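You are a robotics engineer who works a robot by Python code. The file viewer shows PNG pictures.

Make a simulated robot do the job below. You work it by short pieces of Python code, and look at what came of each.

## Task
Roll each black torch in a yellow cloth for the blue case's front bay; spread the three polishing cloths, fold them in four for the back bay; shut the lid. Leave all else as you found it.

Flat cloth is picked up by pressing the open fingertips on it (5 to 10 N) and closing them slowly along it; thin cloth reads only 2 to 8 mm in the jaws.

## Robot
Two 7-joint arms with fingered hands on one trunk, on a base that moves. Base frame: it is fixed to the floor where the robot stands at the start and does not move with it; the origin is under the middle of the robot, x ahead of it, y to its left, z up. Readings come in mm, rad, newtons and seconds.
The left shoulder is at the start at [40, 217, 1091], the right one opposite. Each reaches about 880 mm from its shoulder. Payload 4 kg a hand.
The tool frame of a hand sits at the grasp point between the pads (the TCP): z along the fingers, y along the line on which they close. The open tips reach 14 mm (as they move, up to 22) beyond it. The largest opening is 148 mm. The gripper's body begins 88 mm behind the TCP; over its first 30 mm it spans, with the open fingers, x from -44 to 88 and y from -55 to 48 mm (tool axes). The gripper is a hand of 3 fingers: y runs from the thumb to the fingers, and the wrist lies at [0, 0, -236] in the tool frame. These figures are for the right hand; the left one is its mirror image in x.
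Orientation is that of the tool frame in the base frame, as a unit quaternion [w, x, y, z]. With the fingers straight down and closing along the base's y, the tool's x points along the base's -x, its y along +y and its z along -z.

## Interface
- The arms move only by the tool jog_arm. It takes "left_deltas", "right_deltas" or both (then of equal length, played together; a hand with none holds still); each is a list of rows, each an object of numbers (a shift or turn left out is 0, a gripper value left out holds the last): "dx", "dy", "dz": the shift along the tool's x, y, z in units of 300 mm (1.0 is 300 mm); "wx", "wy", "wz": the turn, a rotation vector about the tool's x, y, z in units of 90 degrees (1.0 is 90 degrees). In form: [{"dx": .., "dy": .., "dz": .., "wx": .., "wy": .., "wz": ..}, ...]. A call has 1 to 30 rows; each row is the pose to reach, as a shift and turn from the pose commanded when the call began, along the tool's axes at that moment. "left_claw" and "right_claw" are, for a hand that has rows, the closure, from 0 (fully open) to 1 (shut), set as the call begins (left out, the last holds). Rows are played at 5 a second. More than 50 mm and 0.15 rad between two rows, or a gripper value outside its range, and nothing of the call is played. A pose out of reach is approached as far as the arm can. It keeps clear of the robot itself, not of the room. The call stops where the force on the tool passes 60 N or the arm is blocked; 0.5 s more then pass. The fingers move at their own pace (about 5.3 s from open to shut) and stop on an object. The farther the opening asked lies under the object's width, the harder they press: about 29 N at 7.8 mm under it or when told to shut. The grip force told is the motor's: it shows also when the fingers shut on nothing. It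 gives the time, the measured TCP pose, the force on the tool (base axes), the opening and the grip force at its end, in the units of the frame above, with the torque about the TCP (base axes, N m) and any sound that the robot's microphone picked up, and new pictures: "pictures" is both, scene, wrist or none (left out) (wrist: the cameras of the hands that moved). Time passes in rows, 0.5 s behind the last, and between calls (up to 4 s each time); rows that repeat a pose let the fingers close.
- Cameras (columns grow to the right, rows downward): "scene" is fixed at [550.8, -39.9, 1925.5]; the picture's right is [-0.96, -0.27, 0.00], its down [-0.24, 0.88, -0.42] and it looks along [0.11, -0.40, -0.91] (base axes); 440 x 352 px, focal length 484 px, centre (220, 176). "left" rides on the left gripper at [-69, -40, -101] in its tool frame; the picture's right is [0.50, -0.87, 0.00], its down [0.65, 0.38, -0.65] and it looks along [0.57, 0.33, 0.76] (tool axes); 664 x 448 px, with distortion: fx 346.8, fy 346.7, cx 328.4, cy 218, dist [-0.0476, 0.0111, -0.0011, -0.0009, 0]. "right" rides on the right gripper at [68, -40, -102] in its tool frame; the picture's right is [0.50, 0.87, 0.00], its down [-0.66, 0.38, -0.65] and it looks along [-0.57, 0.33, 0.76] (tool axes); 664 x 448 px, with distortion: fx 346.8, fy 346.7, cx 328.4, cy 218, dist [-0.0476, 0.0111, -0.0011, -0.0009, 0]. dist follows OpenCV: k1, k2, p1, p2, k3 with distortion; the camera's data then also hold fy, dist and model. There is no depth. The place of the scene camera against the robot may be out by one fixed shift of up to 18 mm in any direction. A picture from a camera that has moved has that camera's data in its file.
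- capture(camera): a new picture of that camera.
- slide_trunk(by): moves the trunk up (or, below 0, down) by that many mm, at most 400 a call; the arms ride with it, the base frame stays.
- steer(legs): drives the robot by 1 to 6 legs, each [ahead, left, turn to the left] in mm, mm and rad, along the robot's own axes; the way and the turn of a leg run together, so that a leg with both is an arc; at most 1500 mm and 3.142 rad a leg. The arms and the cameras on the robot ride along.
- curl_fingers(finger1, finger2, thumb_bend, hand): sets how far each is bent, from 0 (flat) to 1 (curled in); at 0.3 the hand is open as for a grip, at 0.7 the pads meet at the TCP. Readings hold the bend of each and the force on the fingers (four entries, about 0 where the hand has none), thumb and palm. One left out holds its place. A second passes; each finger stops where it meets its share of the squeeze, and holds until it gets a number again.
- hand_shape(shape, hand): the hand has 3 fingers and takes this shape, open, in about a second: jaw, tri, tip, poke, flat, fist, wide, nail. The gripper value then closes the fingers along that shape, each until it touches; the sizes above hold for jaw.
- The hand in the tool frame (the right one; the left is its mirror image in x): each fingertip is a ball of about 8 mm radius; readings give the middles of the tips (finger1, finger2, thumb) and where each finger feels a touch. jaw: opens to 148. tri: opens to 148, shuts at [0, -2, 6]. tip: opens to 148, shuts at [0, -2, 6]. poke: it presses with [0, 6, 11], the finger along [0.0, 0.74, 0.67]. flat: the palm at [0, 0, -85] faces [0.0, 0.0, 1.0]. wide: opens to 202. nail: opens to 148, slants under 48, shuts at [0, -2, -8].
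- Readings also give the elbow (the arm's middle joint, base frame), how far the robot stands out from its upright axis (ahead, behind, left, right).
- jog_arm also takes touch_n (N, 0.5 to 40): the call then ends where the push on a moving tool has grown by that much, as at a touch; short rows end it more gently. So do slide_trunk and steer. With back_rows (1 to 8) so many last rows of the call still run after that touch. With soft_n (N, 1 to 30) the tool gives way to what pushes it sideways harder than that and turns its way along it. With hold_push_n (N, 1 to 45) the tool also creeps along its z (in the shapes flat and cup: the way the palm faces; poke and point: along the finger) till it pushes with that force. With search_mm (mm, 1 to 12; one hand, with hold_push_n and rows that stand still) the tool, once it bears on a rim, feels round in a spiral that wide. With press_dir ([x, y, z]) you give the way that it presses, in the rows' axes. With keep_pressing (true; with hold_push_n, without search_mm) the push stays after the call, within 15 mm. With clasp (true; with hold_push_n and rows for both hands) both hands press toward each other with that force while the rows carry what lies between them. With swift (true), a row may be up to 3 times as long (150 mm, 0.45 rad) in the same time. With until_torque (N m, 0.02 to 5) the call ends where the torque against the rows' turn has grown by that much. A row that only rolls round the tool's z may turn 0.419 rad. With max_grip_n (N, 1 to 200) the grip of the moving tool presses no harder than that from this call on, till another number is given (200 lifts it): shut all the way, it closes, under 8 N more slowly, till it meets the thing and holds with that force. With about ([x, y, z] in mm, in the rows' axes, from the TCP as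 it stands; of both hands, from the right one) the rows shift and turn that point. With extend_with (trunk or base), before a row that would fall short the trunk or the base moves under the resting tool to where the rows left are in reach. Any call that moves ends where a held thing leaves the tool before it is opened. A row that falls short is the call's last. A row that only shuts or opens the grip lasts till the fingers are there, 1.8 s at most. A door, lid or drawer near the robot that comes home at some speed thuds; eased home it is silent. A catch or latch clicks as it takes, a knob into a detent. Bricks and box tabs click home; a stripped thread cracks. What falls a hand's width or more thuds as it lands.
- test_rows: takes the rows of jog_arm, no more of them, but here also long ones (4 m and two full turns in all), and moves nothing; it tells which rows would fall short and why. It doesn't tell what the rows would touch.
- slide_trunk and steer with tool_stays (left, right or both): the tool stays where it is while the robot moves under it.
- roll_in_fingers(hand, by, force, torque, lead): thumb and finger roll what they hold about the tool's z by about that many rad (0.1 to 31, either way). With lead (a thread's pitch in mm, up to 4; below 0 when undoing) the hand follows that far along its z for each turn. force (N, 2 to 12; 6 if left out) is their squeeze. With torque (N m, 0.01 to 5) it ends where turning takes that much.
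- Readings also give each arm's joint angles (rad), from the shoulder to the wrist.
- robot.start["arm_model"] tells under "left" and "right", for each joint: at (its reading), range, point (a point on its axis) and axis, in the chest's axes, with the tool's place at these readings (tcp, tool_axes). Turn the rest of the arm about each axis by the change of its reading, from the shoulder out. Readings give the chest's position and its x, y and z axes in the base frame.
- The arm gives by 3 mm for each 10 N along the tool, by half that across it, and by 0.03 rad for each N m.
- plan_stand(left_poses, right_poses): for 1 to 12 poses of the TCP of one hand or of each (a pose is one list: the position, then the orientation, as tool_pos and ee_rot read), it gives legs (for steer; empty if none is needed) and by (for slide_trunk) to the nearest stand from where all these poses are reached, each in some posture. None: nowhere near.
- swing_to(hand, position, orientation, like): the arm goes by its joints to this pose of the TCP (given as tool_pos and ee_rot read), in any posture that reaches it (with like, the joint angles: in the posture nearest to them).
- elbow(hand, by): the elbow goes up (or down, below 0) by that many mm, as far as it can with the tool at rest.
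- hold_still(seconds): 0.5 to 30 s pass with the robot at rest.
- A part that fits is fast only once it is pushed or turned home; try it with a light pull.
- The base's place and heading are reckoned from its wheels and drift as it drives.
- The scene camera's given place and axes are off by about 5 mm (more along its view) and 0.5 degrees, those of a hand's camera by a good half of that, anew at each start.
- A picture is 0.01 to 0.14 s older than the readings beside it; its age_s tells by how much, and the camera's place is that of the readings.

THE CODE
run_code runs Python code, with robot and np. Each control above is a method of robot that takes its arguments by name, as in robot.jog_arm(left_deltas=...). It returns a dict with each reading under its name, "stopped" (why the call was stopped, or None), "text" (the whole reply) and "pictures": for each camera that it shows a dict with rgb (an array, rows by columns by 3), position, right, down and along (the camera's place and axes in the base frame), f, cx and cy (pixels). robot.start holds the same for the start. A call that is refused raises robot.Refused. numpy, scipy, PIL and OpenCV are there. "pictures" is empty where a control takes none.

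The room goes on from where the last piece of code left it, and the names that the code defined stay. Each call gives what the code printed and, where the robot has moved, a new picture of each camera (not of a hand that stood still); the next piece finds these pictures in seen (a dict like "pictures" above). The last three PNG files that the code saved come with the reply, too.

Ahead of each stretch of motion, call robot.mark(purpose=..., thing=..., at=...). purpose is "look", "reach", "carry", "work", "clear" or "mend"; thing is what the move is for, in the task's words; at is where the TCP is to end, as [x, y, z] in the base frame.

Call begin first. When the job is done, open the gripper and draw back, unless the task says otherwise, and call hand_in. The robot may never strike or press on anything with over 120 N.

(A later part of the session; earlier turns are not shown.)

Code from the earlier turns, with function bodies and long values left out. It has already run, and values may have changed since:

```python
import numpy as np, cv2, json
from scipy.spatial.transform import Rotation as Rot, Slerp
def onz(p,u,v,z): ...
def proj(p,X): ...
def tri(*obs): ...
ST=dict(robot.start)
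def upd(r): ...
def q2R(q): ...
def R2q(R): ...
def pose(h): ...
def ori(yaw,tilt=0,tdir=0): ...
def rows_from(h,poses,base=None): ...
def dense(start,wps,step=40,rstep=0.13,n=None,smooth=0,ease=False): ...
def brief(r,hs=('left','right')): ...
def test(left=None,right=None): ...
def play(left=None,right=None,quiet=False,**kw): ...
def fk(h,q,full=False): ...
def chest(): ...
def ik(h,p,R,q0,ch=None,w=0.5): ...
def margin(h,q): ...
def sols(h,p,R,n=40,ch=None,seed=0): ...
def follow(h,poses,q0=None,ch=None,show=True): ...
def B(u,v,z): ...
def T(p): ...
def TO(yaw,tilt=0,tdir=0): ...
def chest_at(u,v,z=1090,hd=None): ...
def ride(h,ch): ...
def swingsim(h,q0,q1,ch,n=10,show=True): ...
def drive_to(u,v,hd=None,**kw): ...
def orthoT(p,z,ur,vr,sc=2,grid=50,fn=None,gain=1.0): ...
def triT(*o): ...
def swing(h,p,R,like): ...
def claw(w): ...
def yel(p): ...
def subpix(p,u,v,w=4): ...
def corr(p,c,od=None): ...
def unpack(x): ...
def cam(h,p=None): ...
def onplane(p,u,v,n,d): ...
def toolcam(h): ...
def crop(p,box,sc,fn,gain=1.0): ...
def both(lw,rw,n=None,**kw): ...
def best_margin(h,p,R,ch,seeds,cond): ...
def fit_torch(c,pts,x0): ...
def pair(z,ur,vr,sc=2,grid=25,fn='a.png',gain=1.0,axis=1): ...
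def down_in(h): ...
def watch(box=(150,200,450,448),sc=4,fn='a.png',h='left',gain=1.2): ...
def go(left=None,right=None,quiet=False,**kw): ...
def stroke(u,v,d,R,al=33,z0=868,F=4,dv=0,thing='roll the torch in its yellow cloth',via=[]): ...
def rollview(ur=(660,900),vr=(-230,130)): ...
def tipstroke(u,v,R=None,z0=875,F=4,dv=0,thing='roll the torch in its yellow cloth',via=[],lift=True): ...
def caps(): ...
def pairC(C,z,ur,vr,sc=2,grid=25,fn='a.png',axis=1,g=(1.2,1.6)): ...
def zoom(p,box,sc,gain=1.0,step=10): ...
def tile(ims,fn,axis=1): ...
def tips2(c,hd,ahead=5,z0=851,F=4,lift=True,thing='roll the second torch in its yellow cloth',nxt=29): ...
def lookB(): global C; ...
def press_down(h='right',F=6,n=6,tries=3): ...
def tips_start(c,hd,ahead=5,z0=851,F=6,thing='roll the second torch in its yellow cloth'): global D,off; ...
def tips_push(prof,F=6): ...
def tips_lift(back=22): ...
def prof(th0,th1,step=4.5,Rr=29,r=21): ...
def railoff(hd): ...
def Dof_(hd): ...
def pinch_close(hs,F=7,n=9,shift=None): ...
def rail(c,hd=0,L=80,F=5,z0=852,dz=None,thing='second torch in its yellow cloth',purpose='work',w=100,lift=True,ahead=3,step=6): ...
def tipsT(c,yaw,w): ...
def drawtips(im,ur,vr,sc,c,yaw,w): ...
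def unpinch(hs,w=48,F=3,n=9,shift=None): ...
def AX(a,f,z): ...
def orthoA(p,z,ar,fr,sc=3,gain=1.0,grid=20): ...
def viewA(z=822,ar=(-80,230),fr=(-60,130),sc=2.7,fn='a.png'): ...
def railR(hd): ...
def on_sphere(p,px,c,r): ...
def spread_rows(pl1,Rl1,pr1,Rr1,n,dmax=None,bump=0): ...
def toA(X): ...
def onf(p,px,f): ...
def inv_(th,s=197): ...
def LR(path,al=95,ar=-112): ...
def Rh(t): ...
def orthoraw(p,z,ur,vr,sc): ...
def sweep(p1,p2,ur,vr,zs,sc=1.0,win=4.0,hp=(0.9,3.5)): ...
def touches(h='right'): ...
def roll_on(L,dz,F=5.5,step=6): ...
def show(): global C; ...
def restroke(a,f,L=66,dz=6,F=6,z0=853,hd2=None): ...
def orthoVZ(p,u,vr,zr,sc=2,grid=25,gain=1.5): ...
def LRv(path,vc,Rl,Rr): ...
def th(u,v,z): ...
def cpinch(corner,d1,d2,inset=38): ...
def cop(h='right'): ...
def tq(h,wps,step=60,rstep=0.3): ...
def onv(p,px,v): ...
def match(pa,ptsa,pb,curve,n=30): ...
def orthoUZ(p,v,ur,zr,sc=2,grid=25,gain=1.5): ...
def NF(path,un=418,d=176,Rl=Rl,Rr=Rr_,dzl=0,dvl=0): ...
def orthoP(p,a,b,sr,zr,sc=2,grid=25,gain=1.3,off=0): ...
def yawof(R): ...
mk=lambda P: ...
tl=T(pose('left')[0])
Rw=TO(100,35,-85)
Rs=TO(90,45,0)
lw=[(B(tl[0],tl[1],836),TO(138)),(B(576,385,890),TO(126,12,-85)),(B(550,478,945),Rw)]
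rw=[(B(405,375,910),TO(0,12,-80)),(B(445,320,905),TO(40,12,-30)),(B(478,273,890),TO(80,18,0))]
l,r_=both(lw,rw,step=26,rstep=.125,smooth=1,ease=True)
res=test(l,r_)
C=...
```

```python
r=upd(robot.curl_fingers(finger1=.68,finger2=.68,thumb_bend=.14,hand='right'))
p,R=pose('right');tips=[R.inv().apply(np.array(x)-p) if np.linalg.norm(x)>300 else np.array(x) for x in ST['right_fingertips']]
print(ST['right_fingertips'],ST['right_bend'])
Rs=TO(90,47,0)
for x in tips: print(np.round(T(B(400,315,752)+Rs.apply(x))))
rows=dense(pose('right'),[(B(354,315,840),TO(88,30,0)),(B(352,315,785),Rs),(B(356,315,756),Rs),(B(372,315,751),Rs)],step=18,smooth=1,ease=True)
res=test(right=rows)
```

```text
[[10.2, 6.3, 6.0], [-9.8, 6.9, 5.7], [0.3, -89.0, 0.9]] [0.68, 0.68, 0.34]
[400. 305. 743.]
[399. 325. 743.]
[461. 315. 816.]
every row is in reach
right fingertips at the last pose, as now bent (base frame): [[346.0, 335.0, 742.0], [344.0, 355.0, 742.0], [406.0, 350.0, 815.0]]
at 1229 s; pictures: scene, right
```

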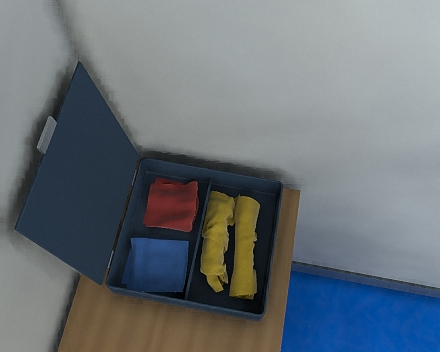

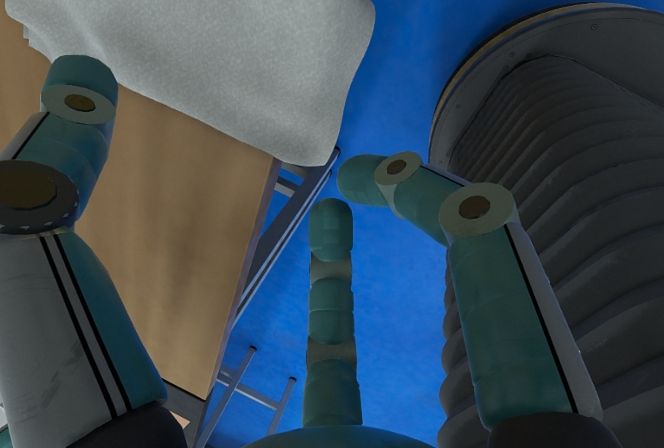

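```python
r=go(right=rows)
print(ST['right_fingertips'],ST['right_bend'])
p,R=pose('right');print([np.round(T(p+R.apply(x))).tolist() for x in ST['right_fingertips']])
Cp=C;C=caps()
tile([orthoUZ(C['left'],v,(330,480),(710,860),4,10,1.3) for v in (365,315)],'a.png')
```

```text
t 1231.1 stopped None
right pos [344.8 345.5 751.5] z [0.73, 0.06, -0.68] y [-0.68, -0.06, -0.73] F [-0.5, -0.4, -1.2] w 96.2 gf 0.0 ff [0.0, 0.1, 0.0, 0.1, 0.1, 0.1] q [0.794, 0.513, -1.888, 2.215, 0.559, -2.143, -0.585] elb [253.0, 68.0, 959.0]
  > right joints allow a turn about the tool's z of: [2.967, -3.142]
[[10.2, 6.3, 6.0], [-9.8, 6.9, 5.7], [0.3, -105.0, -6.3]] [0.68, 0.68, 0.19]
[[373.0, 305.0, 743.0], [372.0, 325.0, 743.0], [440.0, 315.0, 833.0]]
at 1231 s; pictures: scene, right, a.png
```

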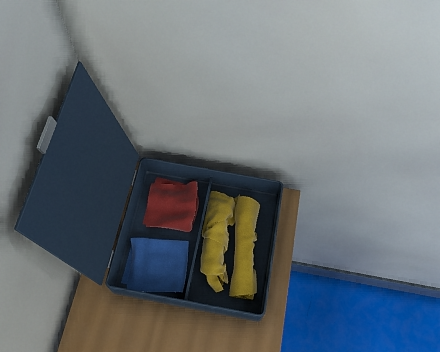

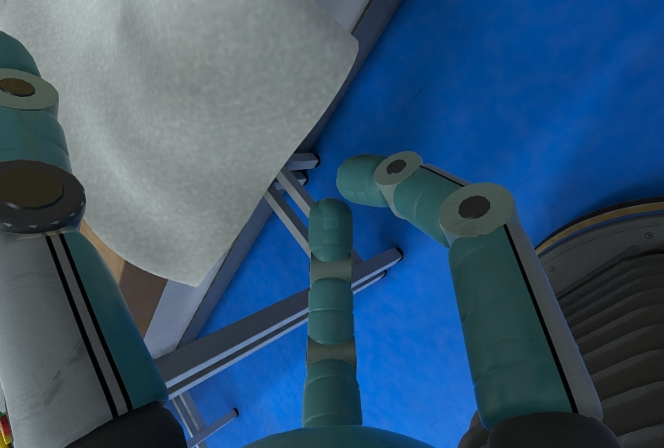

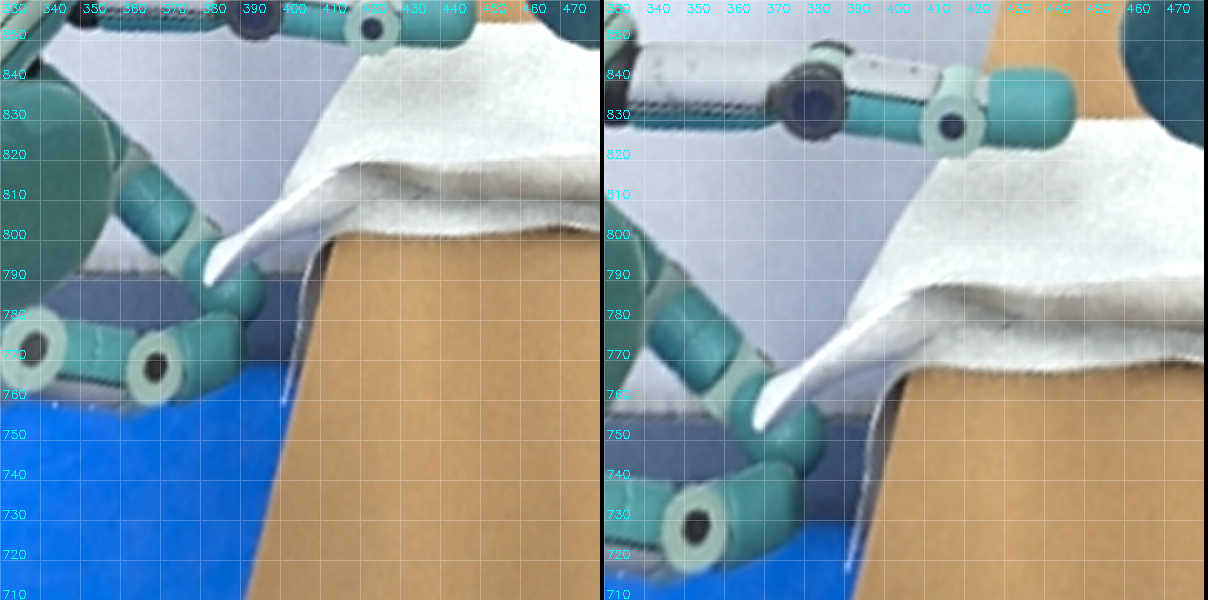

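```python
match(C['right'],[(197,286),(225,252),(252,214),(278,176),(300,145),(325,110),(350,75),(357,45)],Cp['right'],[(322,166),(332,157),(340,135),(347,92),(355,70),(368,45),(375,15),(373,0)])
tile([zoom(C['right'],(130,10,400,340),2.6,1.9,20)],'a.png')
for px in[(330,112),(365,18),(170,285),(148,330)]:
    print(px,[np.round(T(onz(C['right'],*px,z))).tolist() for z in(800,771)])
```

```text
(197, 286) [322.0, 166.0] [381.0, 365.0, 786.0] [0.3, 0.3]
(225, 252) [339.0, 137.0] [378.0, 340.0, 785.0] [0.0, 0.0]
(252, 214) [344.0, 113.0] [383.0, 327.0, 776.0] [0.1, 0.1]
(278, 176) [349.0, 87.0] [387.0, 313.0, 769.0] [0.0, 0.0]
(300, 145) [357.0, 67.0] [387.0, 300.0, 766.0] [0.1, 0.1]
(325, 110) [368.0, 43.0] [386.0, 284.0, 766.0] [0.1, 0.1]
(350, 75) [374.0, 21.0] [389.0, 273.0, 760.0] [0.1, 0.1]
(357, 45) [374.0, 5.0] [393.0, 265.0, 760.0] [0.0, 0.0]
(330, 112) [[361.0, 269.0, 800.0], [381.0, 282.0, 771.0]]
(365, 18) [[365.0, 253.0, 800.0], [387.0, 257.0, 771.0]]
(170, 285) [[380.0, 356.0, 800.0], [410.0, 417.0, 771.0]]
(148, 330) [[381.0, 391.0, 800.0], [412.0, 472.0, 771.0]]
at 1231 s; pictures: a.png
```

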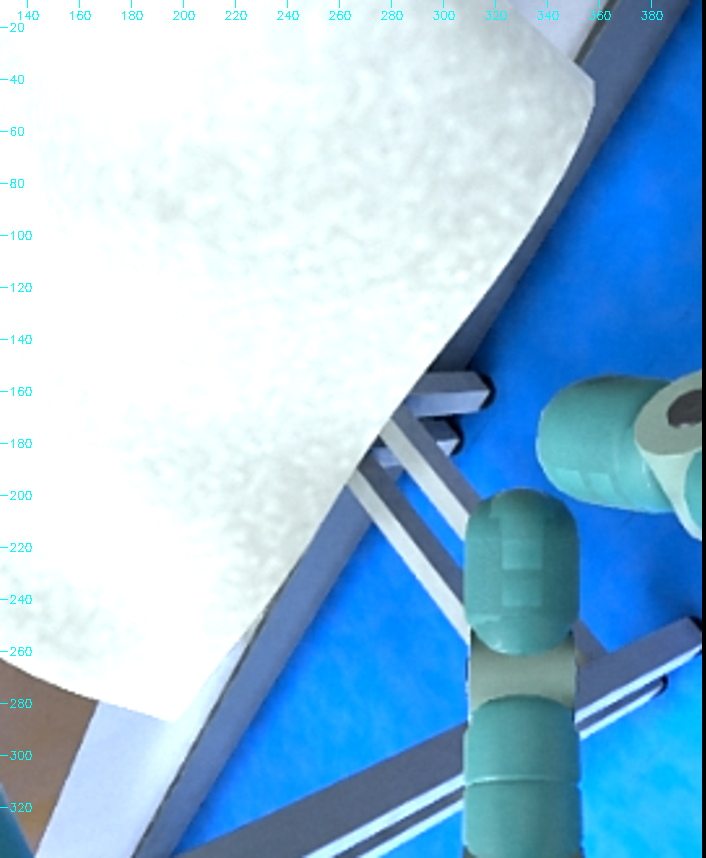

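```python
wps=[(B(u,315,z),Rs) for u,z in[(392,751),(406,753),(406,762),(399,767),(397,781),(394,800),(390,816)]]
rows=dense(pose('right'),wps,step=8,ease=True)
print(len(rows))
if 'every row' in test(right=rows)['text']:
    r=go(right=rows)
C=caps()
tile([orthoUZ(C['left'],v,(330,480),(740,890),4,10,1.3) for v in (365,315)],'a.png')
```

```text
15
every row is in reach
right fingertips at the last pose, as now bent (base frame): [[363.0, 336.0, 807.0], [361.0, 356.0, 807.0], [428.0, 351.0, 896.0]]
t 1234.6 stopped None
right pos [361.2 346.3 815.6] z [0.73, 0.06, -0.68] y [-0.68, -0.05, -0.73] F [-0.6, -0.7, -1.2] w 96.2 gf 0.1 ff [0.1, 0.0, 0.0, 0.1, 0.0, 0.1] q [0.855, 0.529, -1.758, 2.365, 0.789, -2.325, -0.564] elb [268.0, 64.0, 977.0]
  > right joints allow a turn about the tool's z of: [3.491, -3.142]
at 1235 s; pictures: scene, right, a.png
```

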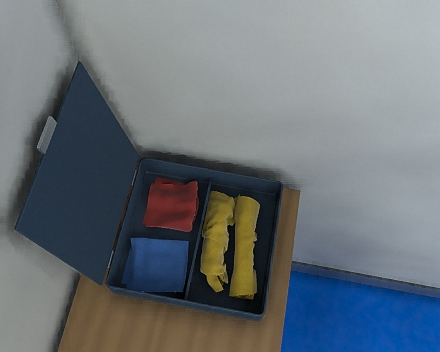

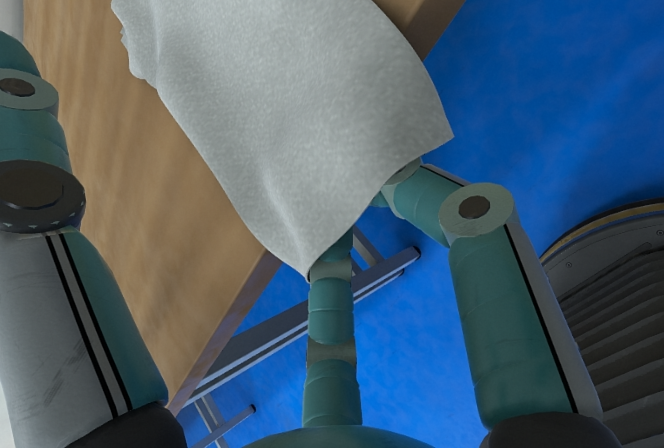

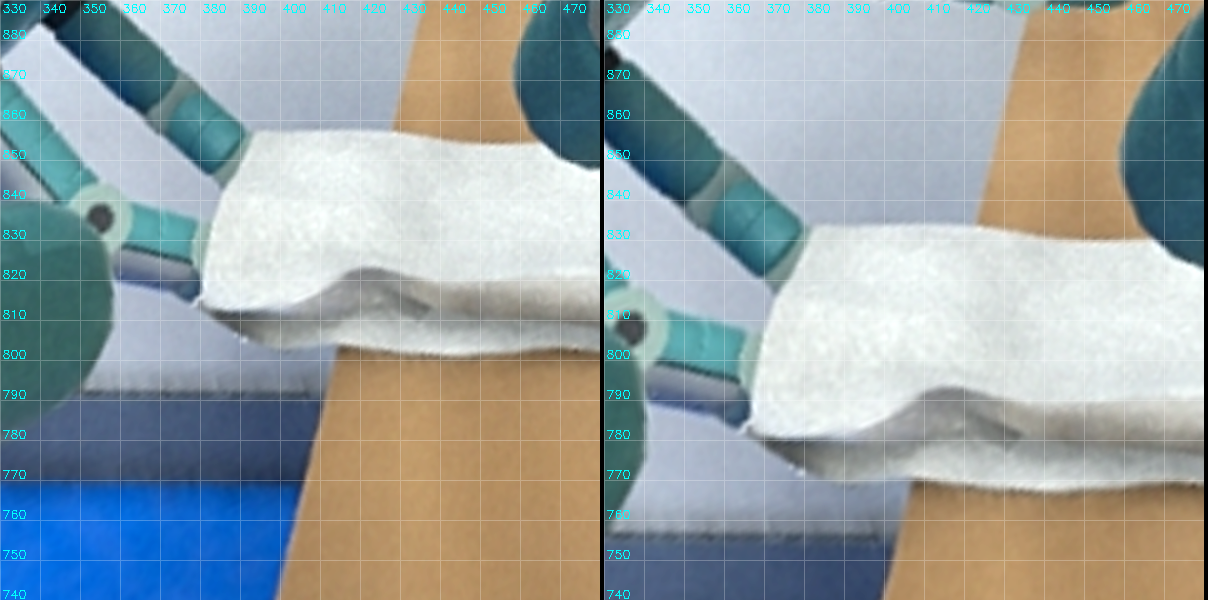

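```python
r=go(right=[(B(393,315,817),Rs),(B(396,315,818),Rs)],quiet=True)
for i in range(6):
    r=upd(robot.curl_fingers(finger1=.74 if i>=2 else .68,finger2=.74 if i>=2 else .68,thumb_bend=.80,hand='right'))
    print(ST['right_bend'],ST['right_finger forces'],ST['right_gripper_width'],ST['right_ft_force'])
    if ST['right_bend'][2]>.68: break
C=caps()
tile([orthoUZ(C['left'],315,(330,480),(740,890),4,10,1.3),zoom(C['right'],(200,60,480,340),2.15,1.6,20)],'a.png')
```

```text
[0.67, 0.67, 0.71] [0.0, 0.1, 0.0, 0.0, 0.0, 0.1] 0.8 [-0.7, -0.2, -0.8]
at 1237 s; pictures: scene, right, a.png
```

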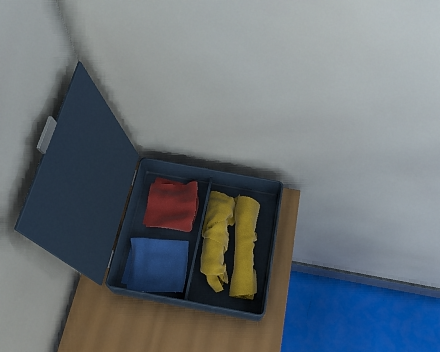

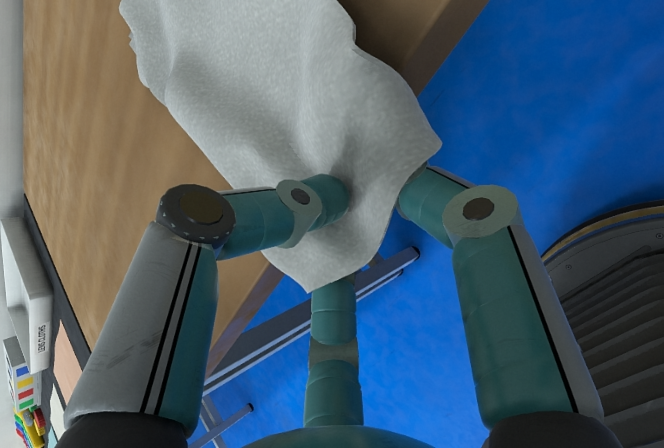

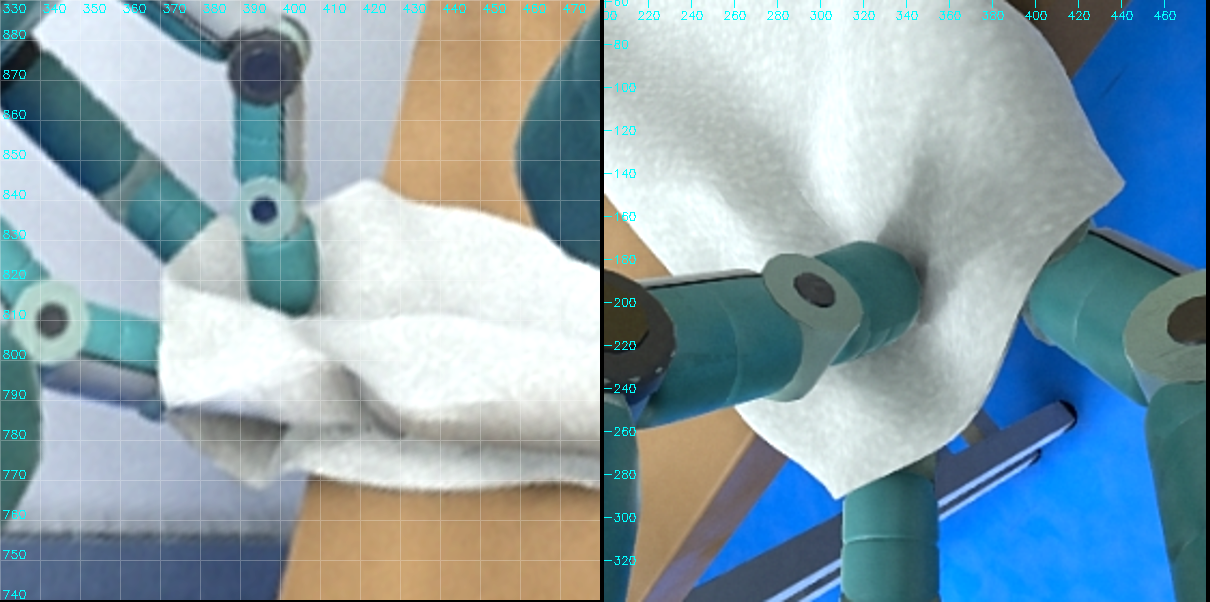

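```python
r=upd(robot.curl_fingers(finger1=.74,finger2=.74,thumb_bend=.80,hand='right'))
print(ST['right_bend'],ST['right_finger forces'],ST['right_gripper_width'])
wps=[(B(388,315,840),TO(90,40,0)),(B(368,315,882),TO(90,22,0)),(B(346,315,918),TO(90,8,0))]
rows=dense(pose('right'),wps,step=13,rstep=.09,smooth=1,ease=True)
robot.mark(purpose='work',thing='white polishing cloth (second fold)',at=[float(x) for x in B(470,315,845)])
if 'every row' in test(right=rows)['text']:
    r=go(right=rows)
C=caps()
tile([orthoUZ(C['left'],340,(300,560),(760,960),2.6,20,1.3),orthoT(C['left'],806,(380,600),(200,420),2.4,20,None,1.2)],'a.png')
```

```text
[0.66, 0.66, 0.79] [0.0, 0.1, 0.0, 0.0, 0.0, 0.0] 0.5
every row is in reach
right fingertips at the last pose, as now bent (base frame): [[312.0, 331.0, 910.0], [311.0, 353.0, 910.0], [314.0, 343.0, 920.0]]
t 1241.5 stopped None
right pos [318.9 342.8 917.5] z [0.14, 0.01, -0.99] y [-0.99, -0.09, -0.14] F [0.3, 0.2, -0.2] w 0.3 gf 0.1 ff [0.0, 0.0, 0.0, 0.0, 0.0, 0.0] q [1.29, 0.532, -1.429, 2.375, 2.046, -2.218, -0.576] elb [341.0, 70.0, 1111.0]
  > right joints allow a turn about the tool's z of: [3.665, -2.793]
at 1241 s; pictures: scene, right, a.png
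```

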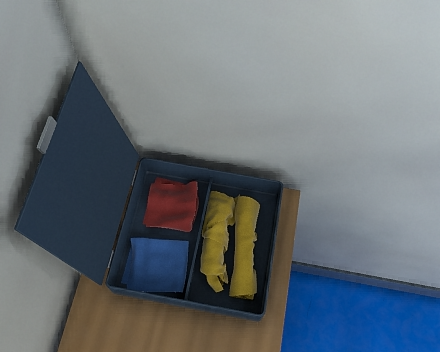

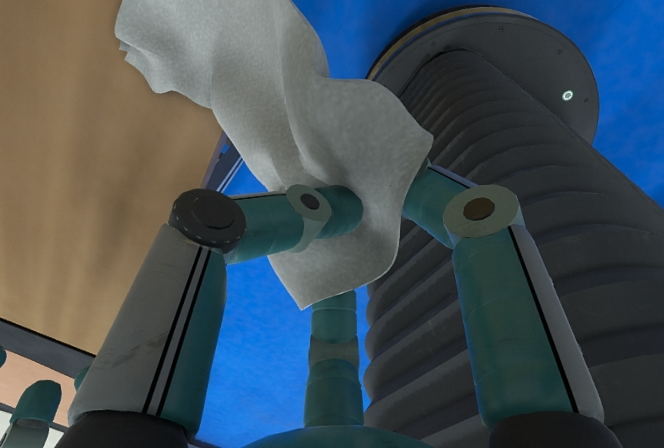

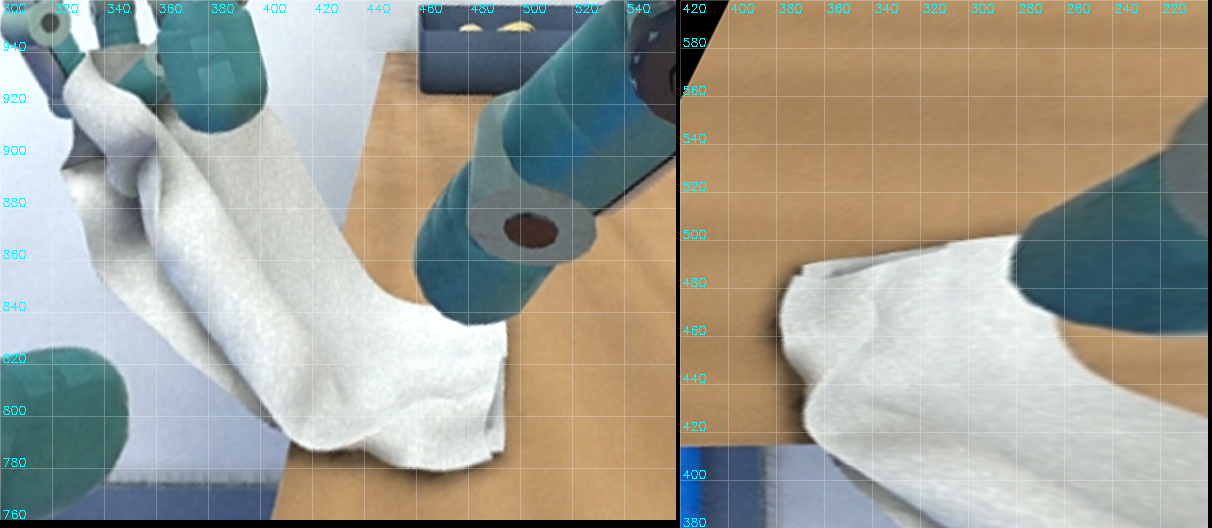

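```python
wps=[(B(378,316,916),TO(90,2,180)),(B(410,316,908),TO(90,13,180)),(B(440,317,891),TO(90,25,180)),(B(457,318,868),TO(90,35,180)),(B(468,318,846),TO(90,42,180))]
rows=dense(pose('right'),wps,step=13,rstep=.09,smooth=1,ease=True)
if 'every row' in test(right=rows)['text']:
    r=go(right=rows)
C=caps()
tile([orthoUZ(C['left'],350,(340,580),(760,920),2.8,20,1.3),orthoT(C['right'],815,(340,560),(200,420),2.4,20,None,1.5)],'a.png')
```

```text
every row is in reach
right fingertips at the last pose, as now bent (base frame): [[429.0, 345.0, 847.0], [428.0, 367.0, 847.0], [438.0, 357.0, 851.0]]
t 1245.4 stopped None
right pos [439.6 356.9 846.1] z [-0.67, -0.05, -0.74] y [-0.74, -0.06, 0.67] F [1.6, 2.2, 1.9] w 0.3 gf 0.1 ff [0.1, 0.1, 0.0, 0.1, 0.1, 0.1] q [1.262, 0.096, -1.48, 0.66, 2.805, -2.601, -1.457] elb [360.0, 226.0, 1089.0]
  > right joints allow a turn about the tool's z of: [4.538, -1.745]
at 1245 s; pictures: scene, right, a.png
```

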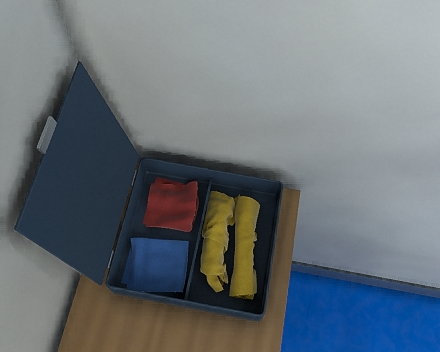

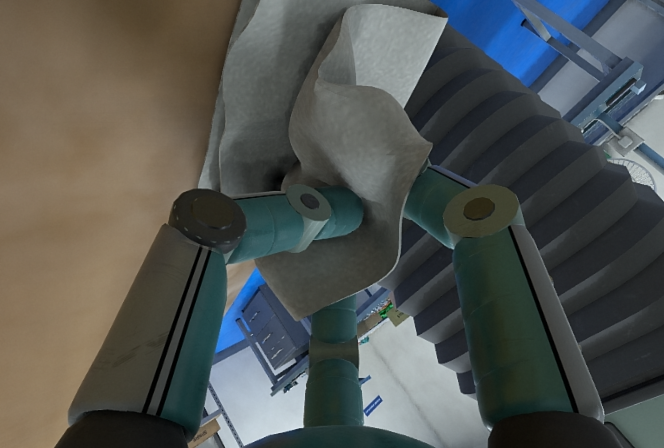

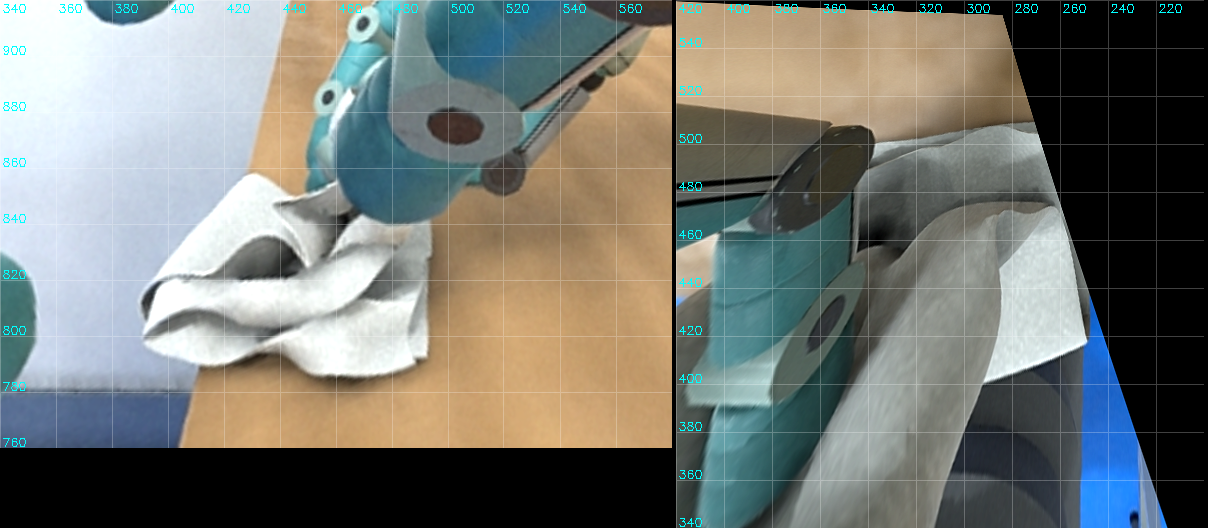

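```python
Rb=TO(90,42,180)
r=go(right=[(B(474,318,846),Rb),(B(479,318,845),Rb)],quiet=True)
robot.mark(purpose='clear',thing='white polishing cloth (second fold)',at=[float(x) for x in B(535,318,895)])
r=upd(robot.curl_fingers(finger1=.68,finger2=.68,thumb_bend=.58,hand='right'))
print(ST['right_bend'],ST['right_finger forces'],ST['right_ft_force'])
wps=[(B(510,318,845),Rb),(B(536,318,857),Rb),(B(536,318,892),TO(90,34,180))]
rows=dense(pose('right'),wps,step=12,smooth=1,ease=True)
if 'every row' in test(right=rows)['text']:
    r=go(right=rows)
C=caps()
tile([orthoUZ(C['left'],350,(340,580),(760,920),2.8,20,1.3),orthoT(C['right'],815,(340,560),(200,420),2.4,20,None,1.5)],'a.png')
```

```text
[0.68, 0.68, 0.57] [0.0, 0.0, 0.0, 0.0, 0.0, 0.0] [1.5, 1.3, 1.4]
right hand would fall short: row 2, 3, 4, 5, 6, 7, 8, 9, 10 (row 2: the arm is stretched; short by 11.0 mm and 0.0 rad; the last pose is in reach with the trunk moved by -100.0 mm; with extend_with the robot looks for a place from which the rows are in reach)
right fingertips at the last pose, as now bent (base frame): [[500.0, 352.0, 890.0], [498.0, 372.0, 890.0], [531.0, 365.0, 869.0]]
at 1248 s; pictures: scene, right, a.png
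```

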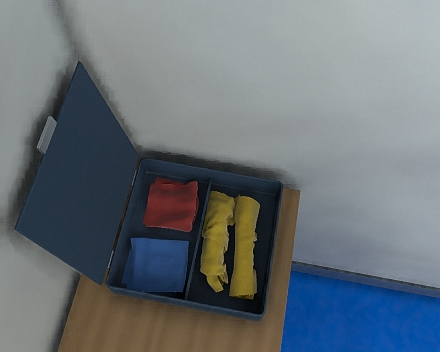

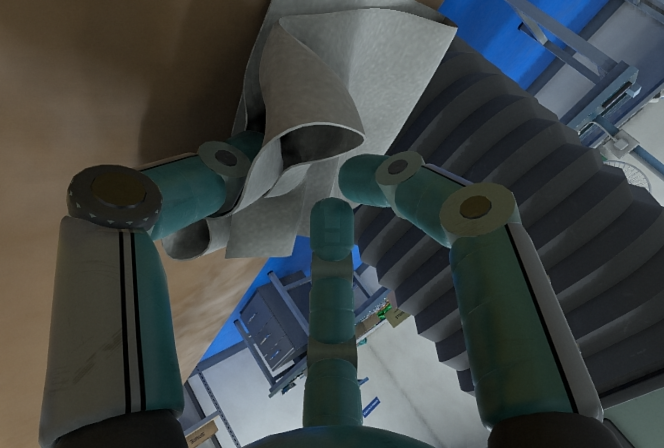

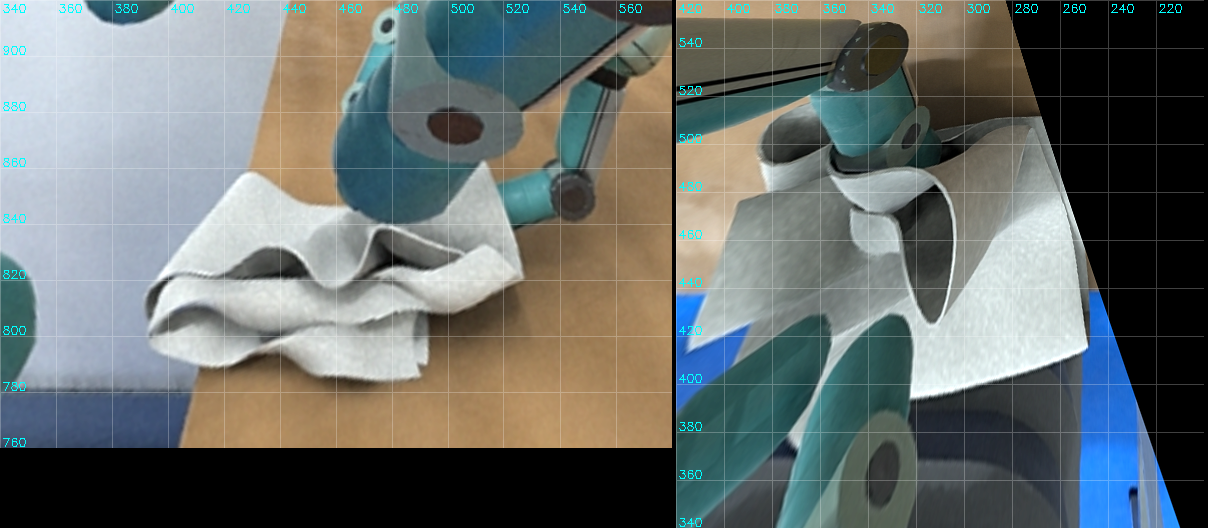

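```python
p,R=pose('right');th=np.array(ST['right_fingertips'][2]);print(th,T(p+R.apply(th)))
wps=[(B(496,318,843),TO(90,35,180)),(B(520,318,846),TO(90,27,180)),(B(532,318,862),TO(90,24,180)),(B(528,318,900),TO(90,22,180))]
for w in wps: print(np.round(T(w[0]+w[1].apply(th))))
rows=dense(pose('right'),wps,step=11,smooth=1,ease=True)
if 'every row' in test(right=rows)['text']:
    r=go(right=rows)
Cp=C;C=caps()
tile([orthoUZ(C['left'],350,(340,580),(760,920),2.8,20,1.3),orthoT(C['right'],815,(340,560),(200,420),2.4,20,None,1.5)],'a.png')
```

```text
[ -0.3 -32.    6.1] [497.7 318.  819.9]
[519. 318. 820.]
[546. 318. 826.]
[559. 318. 843.]
[555. 318. 882.]
every row is in reach
right fingertips at the last pose, as now bent (base frame): [[493.0, 351.0, 896.0], [491.0, 371.0, 896.0], [527.0, 364.0, 882.0]]
t 1251.6 stopped None
right pos [499.4 361.9 899.8] z [-0.37, -0.03, -0.93] y [-0.92, -0.08, 0.37] F [0.9, 0.6, 0.4] w 24.2 gf 0.1 ff [0.0, 0.0, 0.1, 0.1, 0.0, 0.1] q [1.36, 0.208, -1.367, 0.958, 2.456, -2.363, -1.494] elb [370.0, 186.0, 1127.0]
  > right joints allow a turn about the tool's z of: [4.887, -1.745]
at 1252 s; pictures: scene, right, a.png
```

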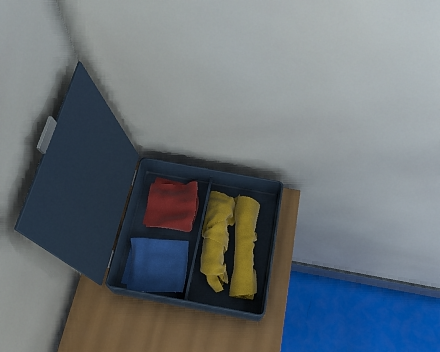

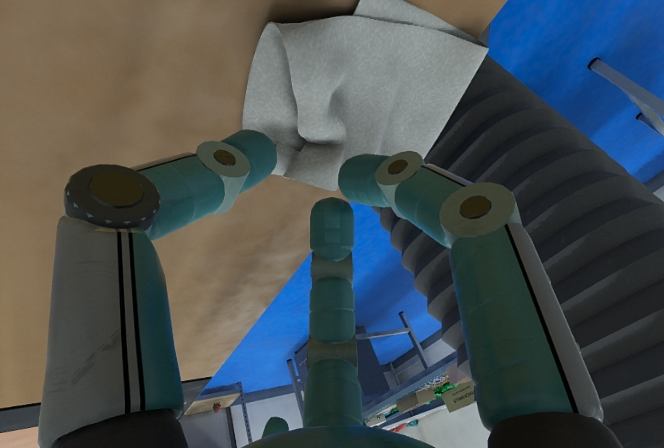

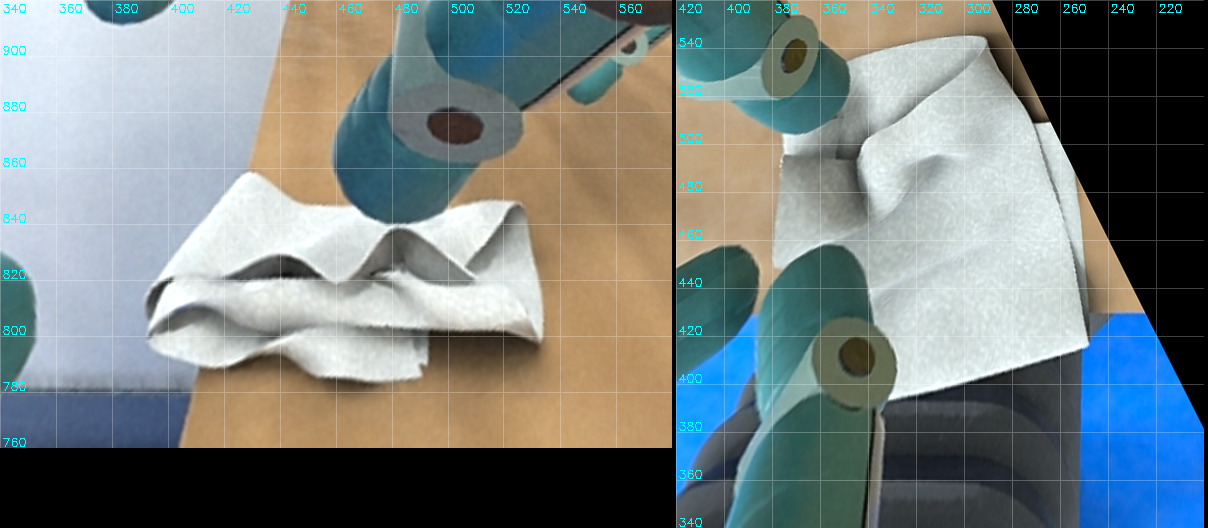

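```python
tile([zoom(C['left'],(280,40,470,170),4,1.2,10)],'a.png')
tile([zoom(C['right'],(220,0,510,220),3.4,1.8,20)],'b.png')
print(T(C['left']['position']),T(C['right']['position']))
```

```text
[455.  637.6 985.7] [604.4 248.6 979.7]
at 1252 s; pictures: a.png, b.png
```

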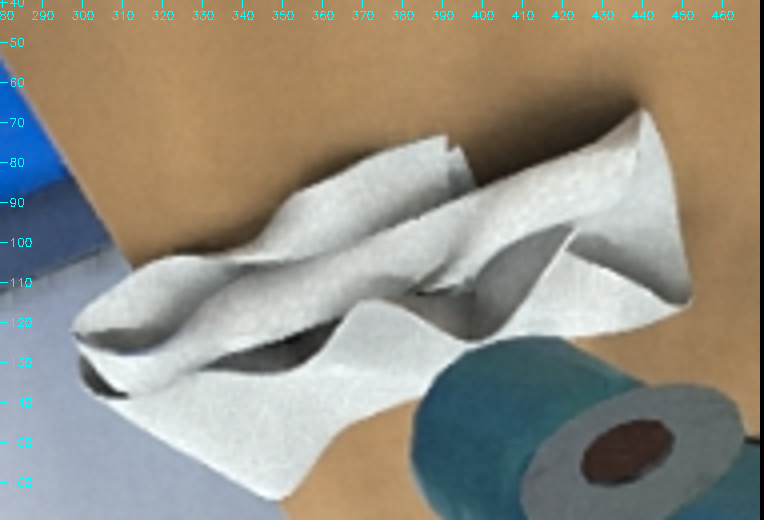

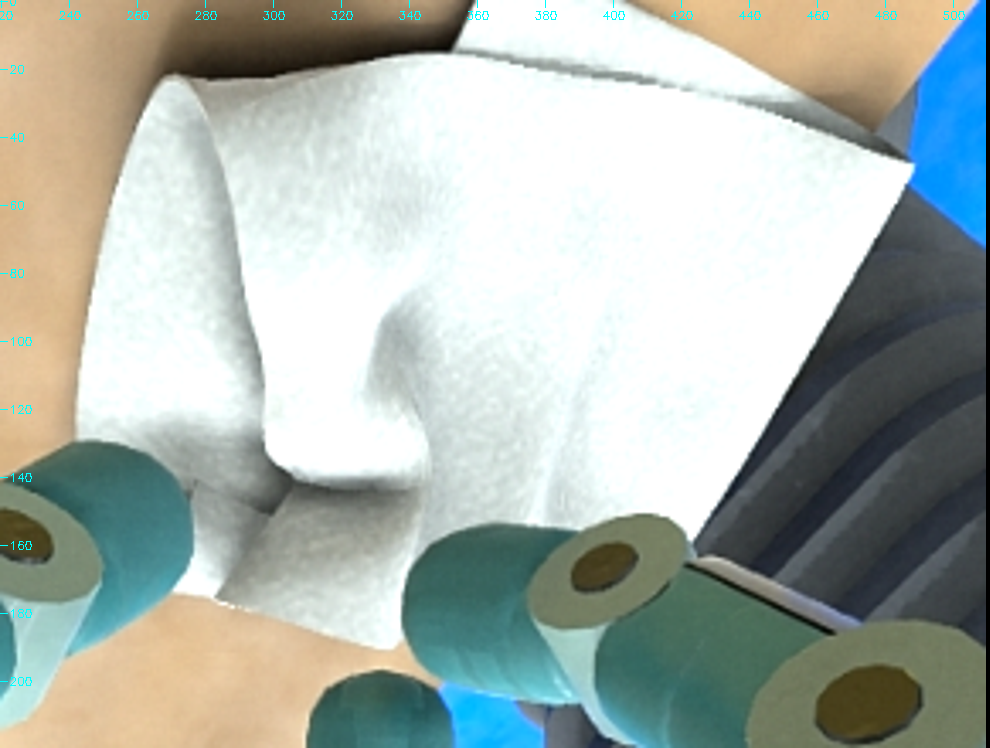

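```python
print('inner end hem');match(C['right'],[(270,22),(258,45),(250,70),(244,100),(242,125)],C['left'],[(440,66),(446,78),(449,95),(452,112),(450,116)])
print('outer end hem');match(C['right'],[(278,26),(288,55),(294,90),(298,125),(305,138),(295,155),(284,176)],C['left'],[(450,116),(436,109),(423,100),(421,97)])
print('side');match(C['right'],[(300,20),(350,15),(420,25),(488,48)],C['left'],[(450,116),(435,122),(415,124),(385,139),(365,147),(349,164)])
print('crease');match(C['right'],[(488,48),(460,95),(425,158)],C['left'],[(349,164),(330,152),(310,139),(299,130)])
for px in[(440,66),(391,73),(298,122)]:
    print(px,[np.round(T(onz(C['left'],*px,z))).tolist() for z in(802,808,814)])
print([np.round(T(onz(C['right'],*px,805))).tolist() for px in[(358,0),(354,14),(400,0),(478,38)]])
```

```text
inner end hem
(270, 22) [451.0, 108.0] [542.0, 292.0, 811.0] [0.0, 0.0]
(258, 45) [449.0, 97.0] [541.0, 306.0, 806.0] [0.1, 0.1]
(250, 70) [448.0, 89.0] [539.0, 320.0, 804.0] [0.0, 0.0]
(244, 100) [447.0, 81.0] [537.0, 337.0, 806.0] [0.1, 0.1]
(242, 125) [446.0, 79.0] [534.0, 349.0, 811.0] [0.0, 0.0]
outer end hem
(278, 26) [450.0, 116.0] [540.0, 290.0, 818.0] [1.1, 1.1]
(288, 55) [441.0, 111.0] [529.0, 301.0, 816.0] [0.0, 0.0]
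(294, 90) [423.0, 99.0] [513.0, 321.0, 806.0] [0.3, 0.3]
(298, 125) [423.0, 99.0] [508.0, 336.0, 817.0] [2.6, 2.6]
(305, 138) [423.0, 99.0] [505.0, 341.0, 821.0] [5.1, 5.1]
(295, 155) [423.0, 99.0] [505.0, 351.0, 825.0] [2.8, 2.8]
(284, 176) [423.0, 99.0] [505.0, 363.0, 831.0] [0.3, 0.3]
side
(300, 20) [442.0, 119.0] [532.0, 284.0, 816.0] [0.1, 0.1]
(350, 15) [414.0, 125.0] [504.0, 273.0, 805.0] [0.2, 0.2]
(420, 25) [379.0, 141.0] [461.0, 260.0, 804.0] [0.0, 0.0]
(488, 48) [349.0, 164.0] [418.0, 249.0, 814.0] [1.5, 1.5]
crease
(488, 48) [349.0, 164.0] [418.0, 249.0, 814.0] [1.5, 1.5]
(460, 95) [349.0, 164.0] [422.0, 277.0, 826.0] [0.1, 0.1]
(425, 158) [339.0, 158.0] [418.0, 320.0, 835.0] [0.0, 0.0]
(440, 66) [[531.0, 357.0, 802.0], [528.0, 366.0, 808.0], [526.0, 376.0, 814.0]]
(391, 73) [[488.0, 374.0, 802.0], [487.0, 382.0, 808.0], [486.0, 391.0, 814.0]]
(298, 122) [[394.0, 355.0, 802.0], [396.0, 365.0, 808.0], [398.0, 374.0, 814.0]]
[[504.0, 266.0, 805.0], [502.0, 272.0, 805.0], [483.0, 255.0, 805.0], [419.0, 247.0, 805.0]]
at 1252 s; pictures: none, as the robot has not moved
```

```python
a=orthoT(C['right'],808,(440,570),(240,400),4.4,10,None,1.35)
b=orthoT(C['left'],808,(440,570),(240,400),4.0,10,None,1.15)
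tile([a,b],'a.png')
```

```text
at 1252 s; pictures: a.png
```

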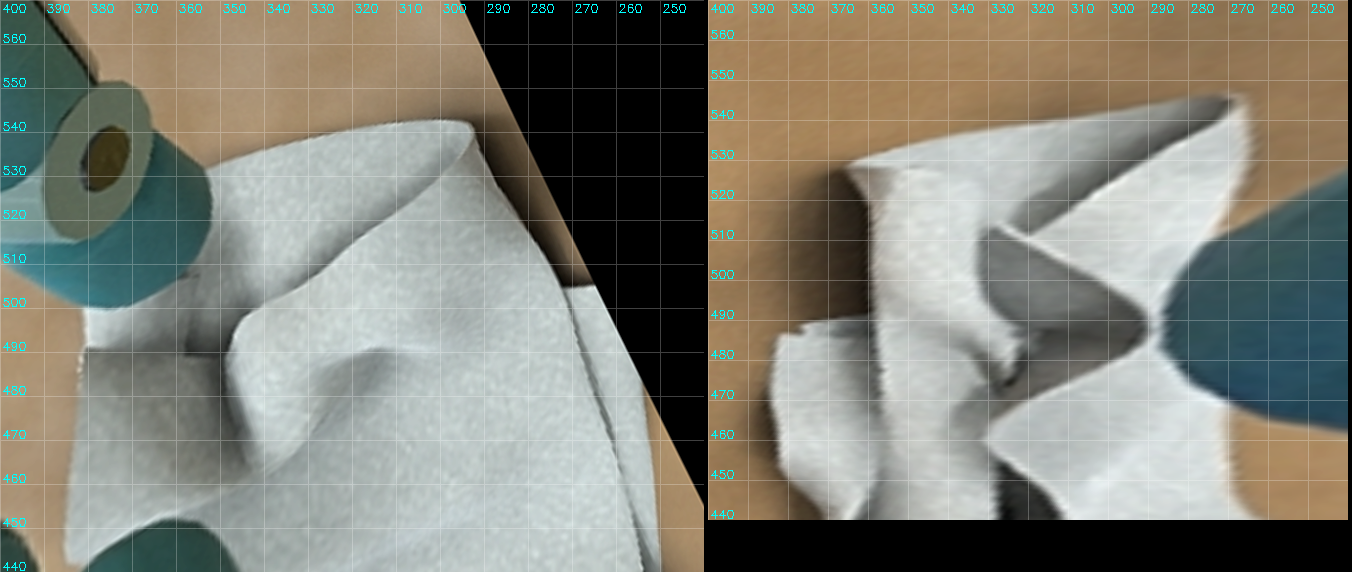

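```python
FM=np.array([0,10.5,6.])
def tcp_for(tip,R): return B(*tip)-R.apply(FM)
Rp=TO(95,30,5)
robot.mark(purpose='mend',thing='white polishing cloth (uneven second fold)',at=[float(x) for x in tcp_for((520,313,811),Rp)])
wps=[(B(530,315,880),TO(92,2,5)),(tcp_for((521,313,840),Rp),Rp),(tcp_for((520,313,814),Rp),Rp)]
rows=dense(pose('right'),wps,step=14,rstep=.11,smooth=1,ease=True)
if 'every row' in test(right=rows)['text']:
    r=go(right=rows,right_claw=claw(26))
    print(ST['right_fingertips'])
    r=play(right=[pose('right')]*5,hold_push_n=3.5,press_dir=down_in('right'),quiet=True)
    p,R=pose('right');print(T(p+R.apply(FM)),ST['right_ft_force'],ST['right_finger forces'])
C=caps()
tile([zoom(C['left'],(280,20,500,170),3.2,1.2,20),zoom(C['right'],(200,60,520,330),1.9,1.5,20)],'a.png')
```

```text
every row is in reach
right fingertips at the last pose, as now bent (base frame): [[497.0, 347.0, 816.0], [494.0, 367.0, 816.0], [528.0, 362.0, 835.0]]
t 1254.5 stopped None
right pos [497.2 356.7 824.5] z [0.49, 0.09, -0.87] y [-0.85, -0.15, -0.5] F [-0.7, -0.6, -0.5] w 26.8 gf 0.0 ff [0.0, 0.0, 0.1, 0.0, 0.0, 0.0] q [0.909, 0.511, -1.236, 1.92, 1.122, -1.836, -1.417] elb [291.0, 71.0, 1002.0]
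  > right joints allow a turn about the tool's z of: [3.316, -1.745]
[[18.4, 10.7, 5.8], [-18.2, 10.5, 6.2], [-0.8, -21.0, 6.5]]
[519.5 312.9 809.3] [-0.6, -0.8, 3.1] [0.0, 0.3, 0.0, 0.1, 0.0, 0.0]
at 1256 s; pictures: scene, right, a.png
```

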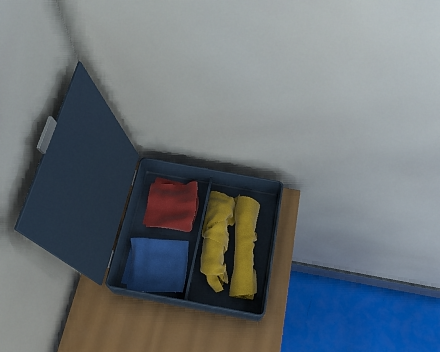

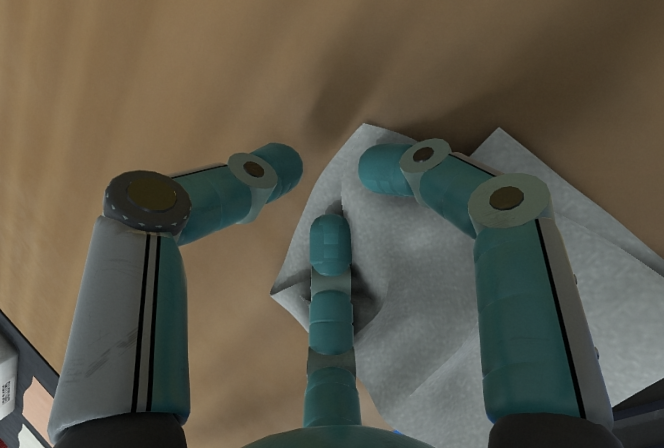

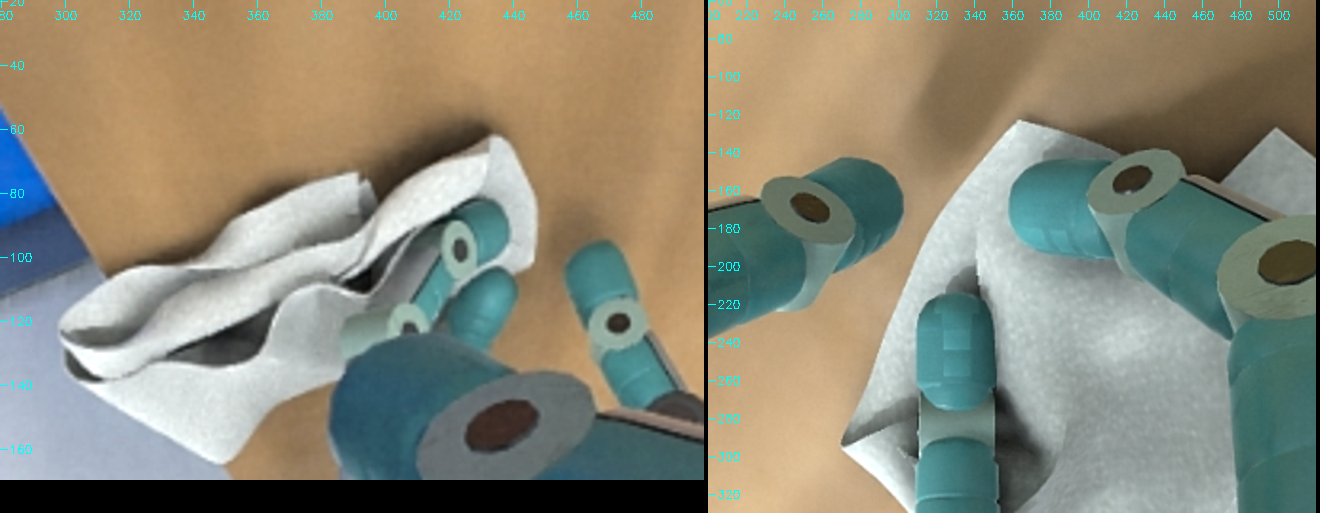

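```python
p,R=pose('right');t0=T(p+R.apply(FM));R1=TO(86,30,-4)
sl=Slerp([0,1],Rot.concatenate([R,R1]))
n=10;tt=np.arange(1,n+1)/n;tt=tt-0.5*np.sin(2*np.pi*tt)/(2*np.pi);tt=np.minimum(tt,1)
rows=[(tcp_for((t0[0]+(424-t0[0])*t,t0[1],t0[2]),sl(t)),sl(t)) for t in tt]
robot.mark(purpose='mend',thing='white polishing cloth (uneven second fold)',at=[float(x) for x in rows[-1][0]])
if 'every row' in test(right=rows)['text']:
    r=play(right=rows,hold_push_n=3.5,press_dir=down_in('right'),quiet=True)
    p,R=pose('right');print(r['stopped'],T(p+R.apply(FM)),ST['right_ft_force'],ST['right_finger forces'])
C=caps()
tile([zoom(C['left'],(180,0,420,200),2.9,1.2,20),zoom(C['right'],(200,60,664,448),1.4,1.5,40)],'a.png')
```

```text
every row is in reach
right fingertips at the last pose, as now bent (base frame): [[397.0, 330.0, 809.0], [397.0, 366.0, 808.0], [424.0, 348.0, 823.0]]
None [425.5 312.9 809.8] [1.0, -0.2, 5.9] [0.1, 0.9, 0.0, 0.0, 0.1, 0.1]
at 1258 s; pictures: scene, right, a.png
```

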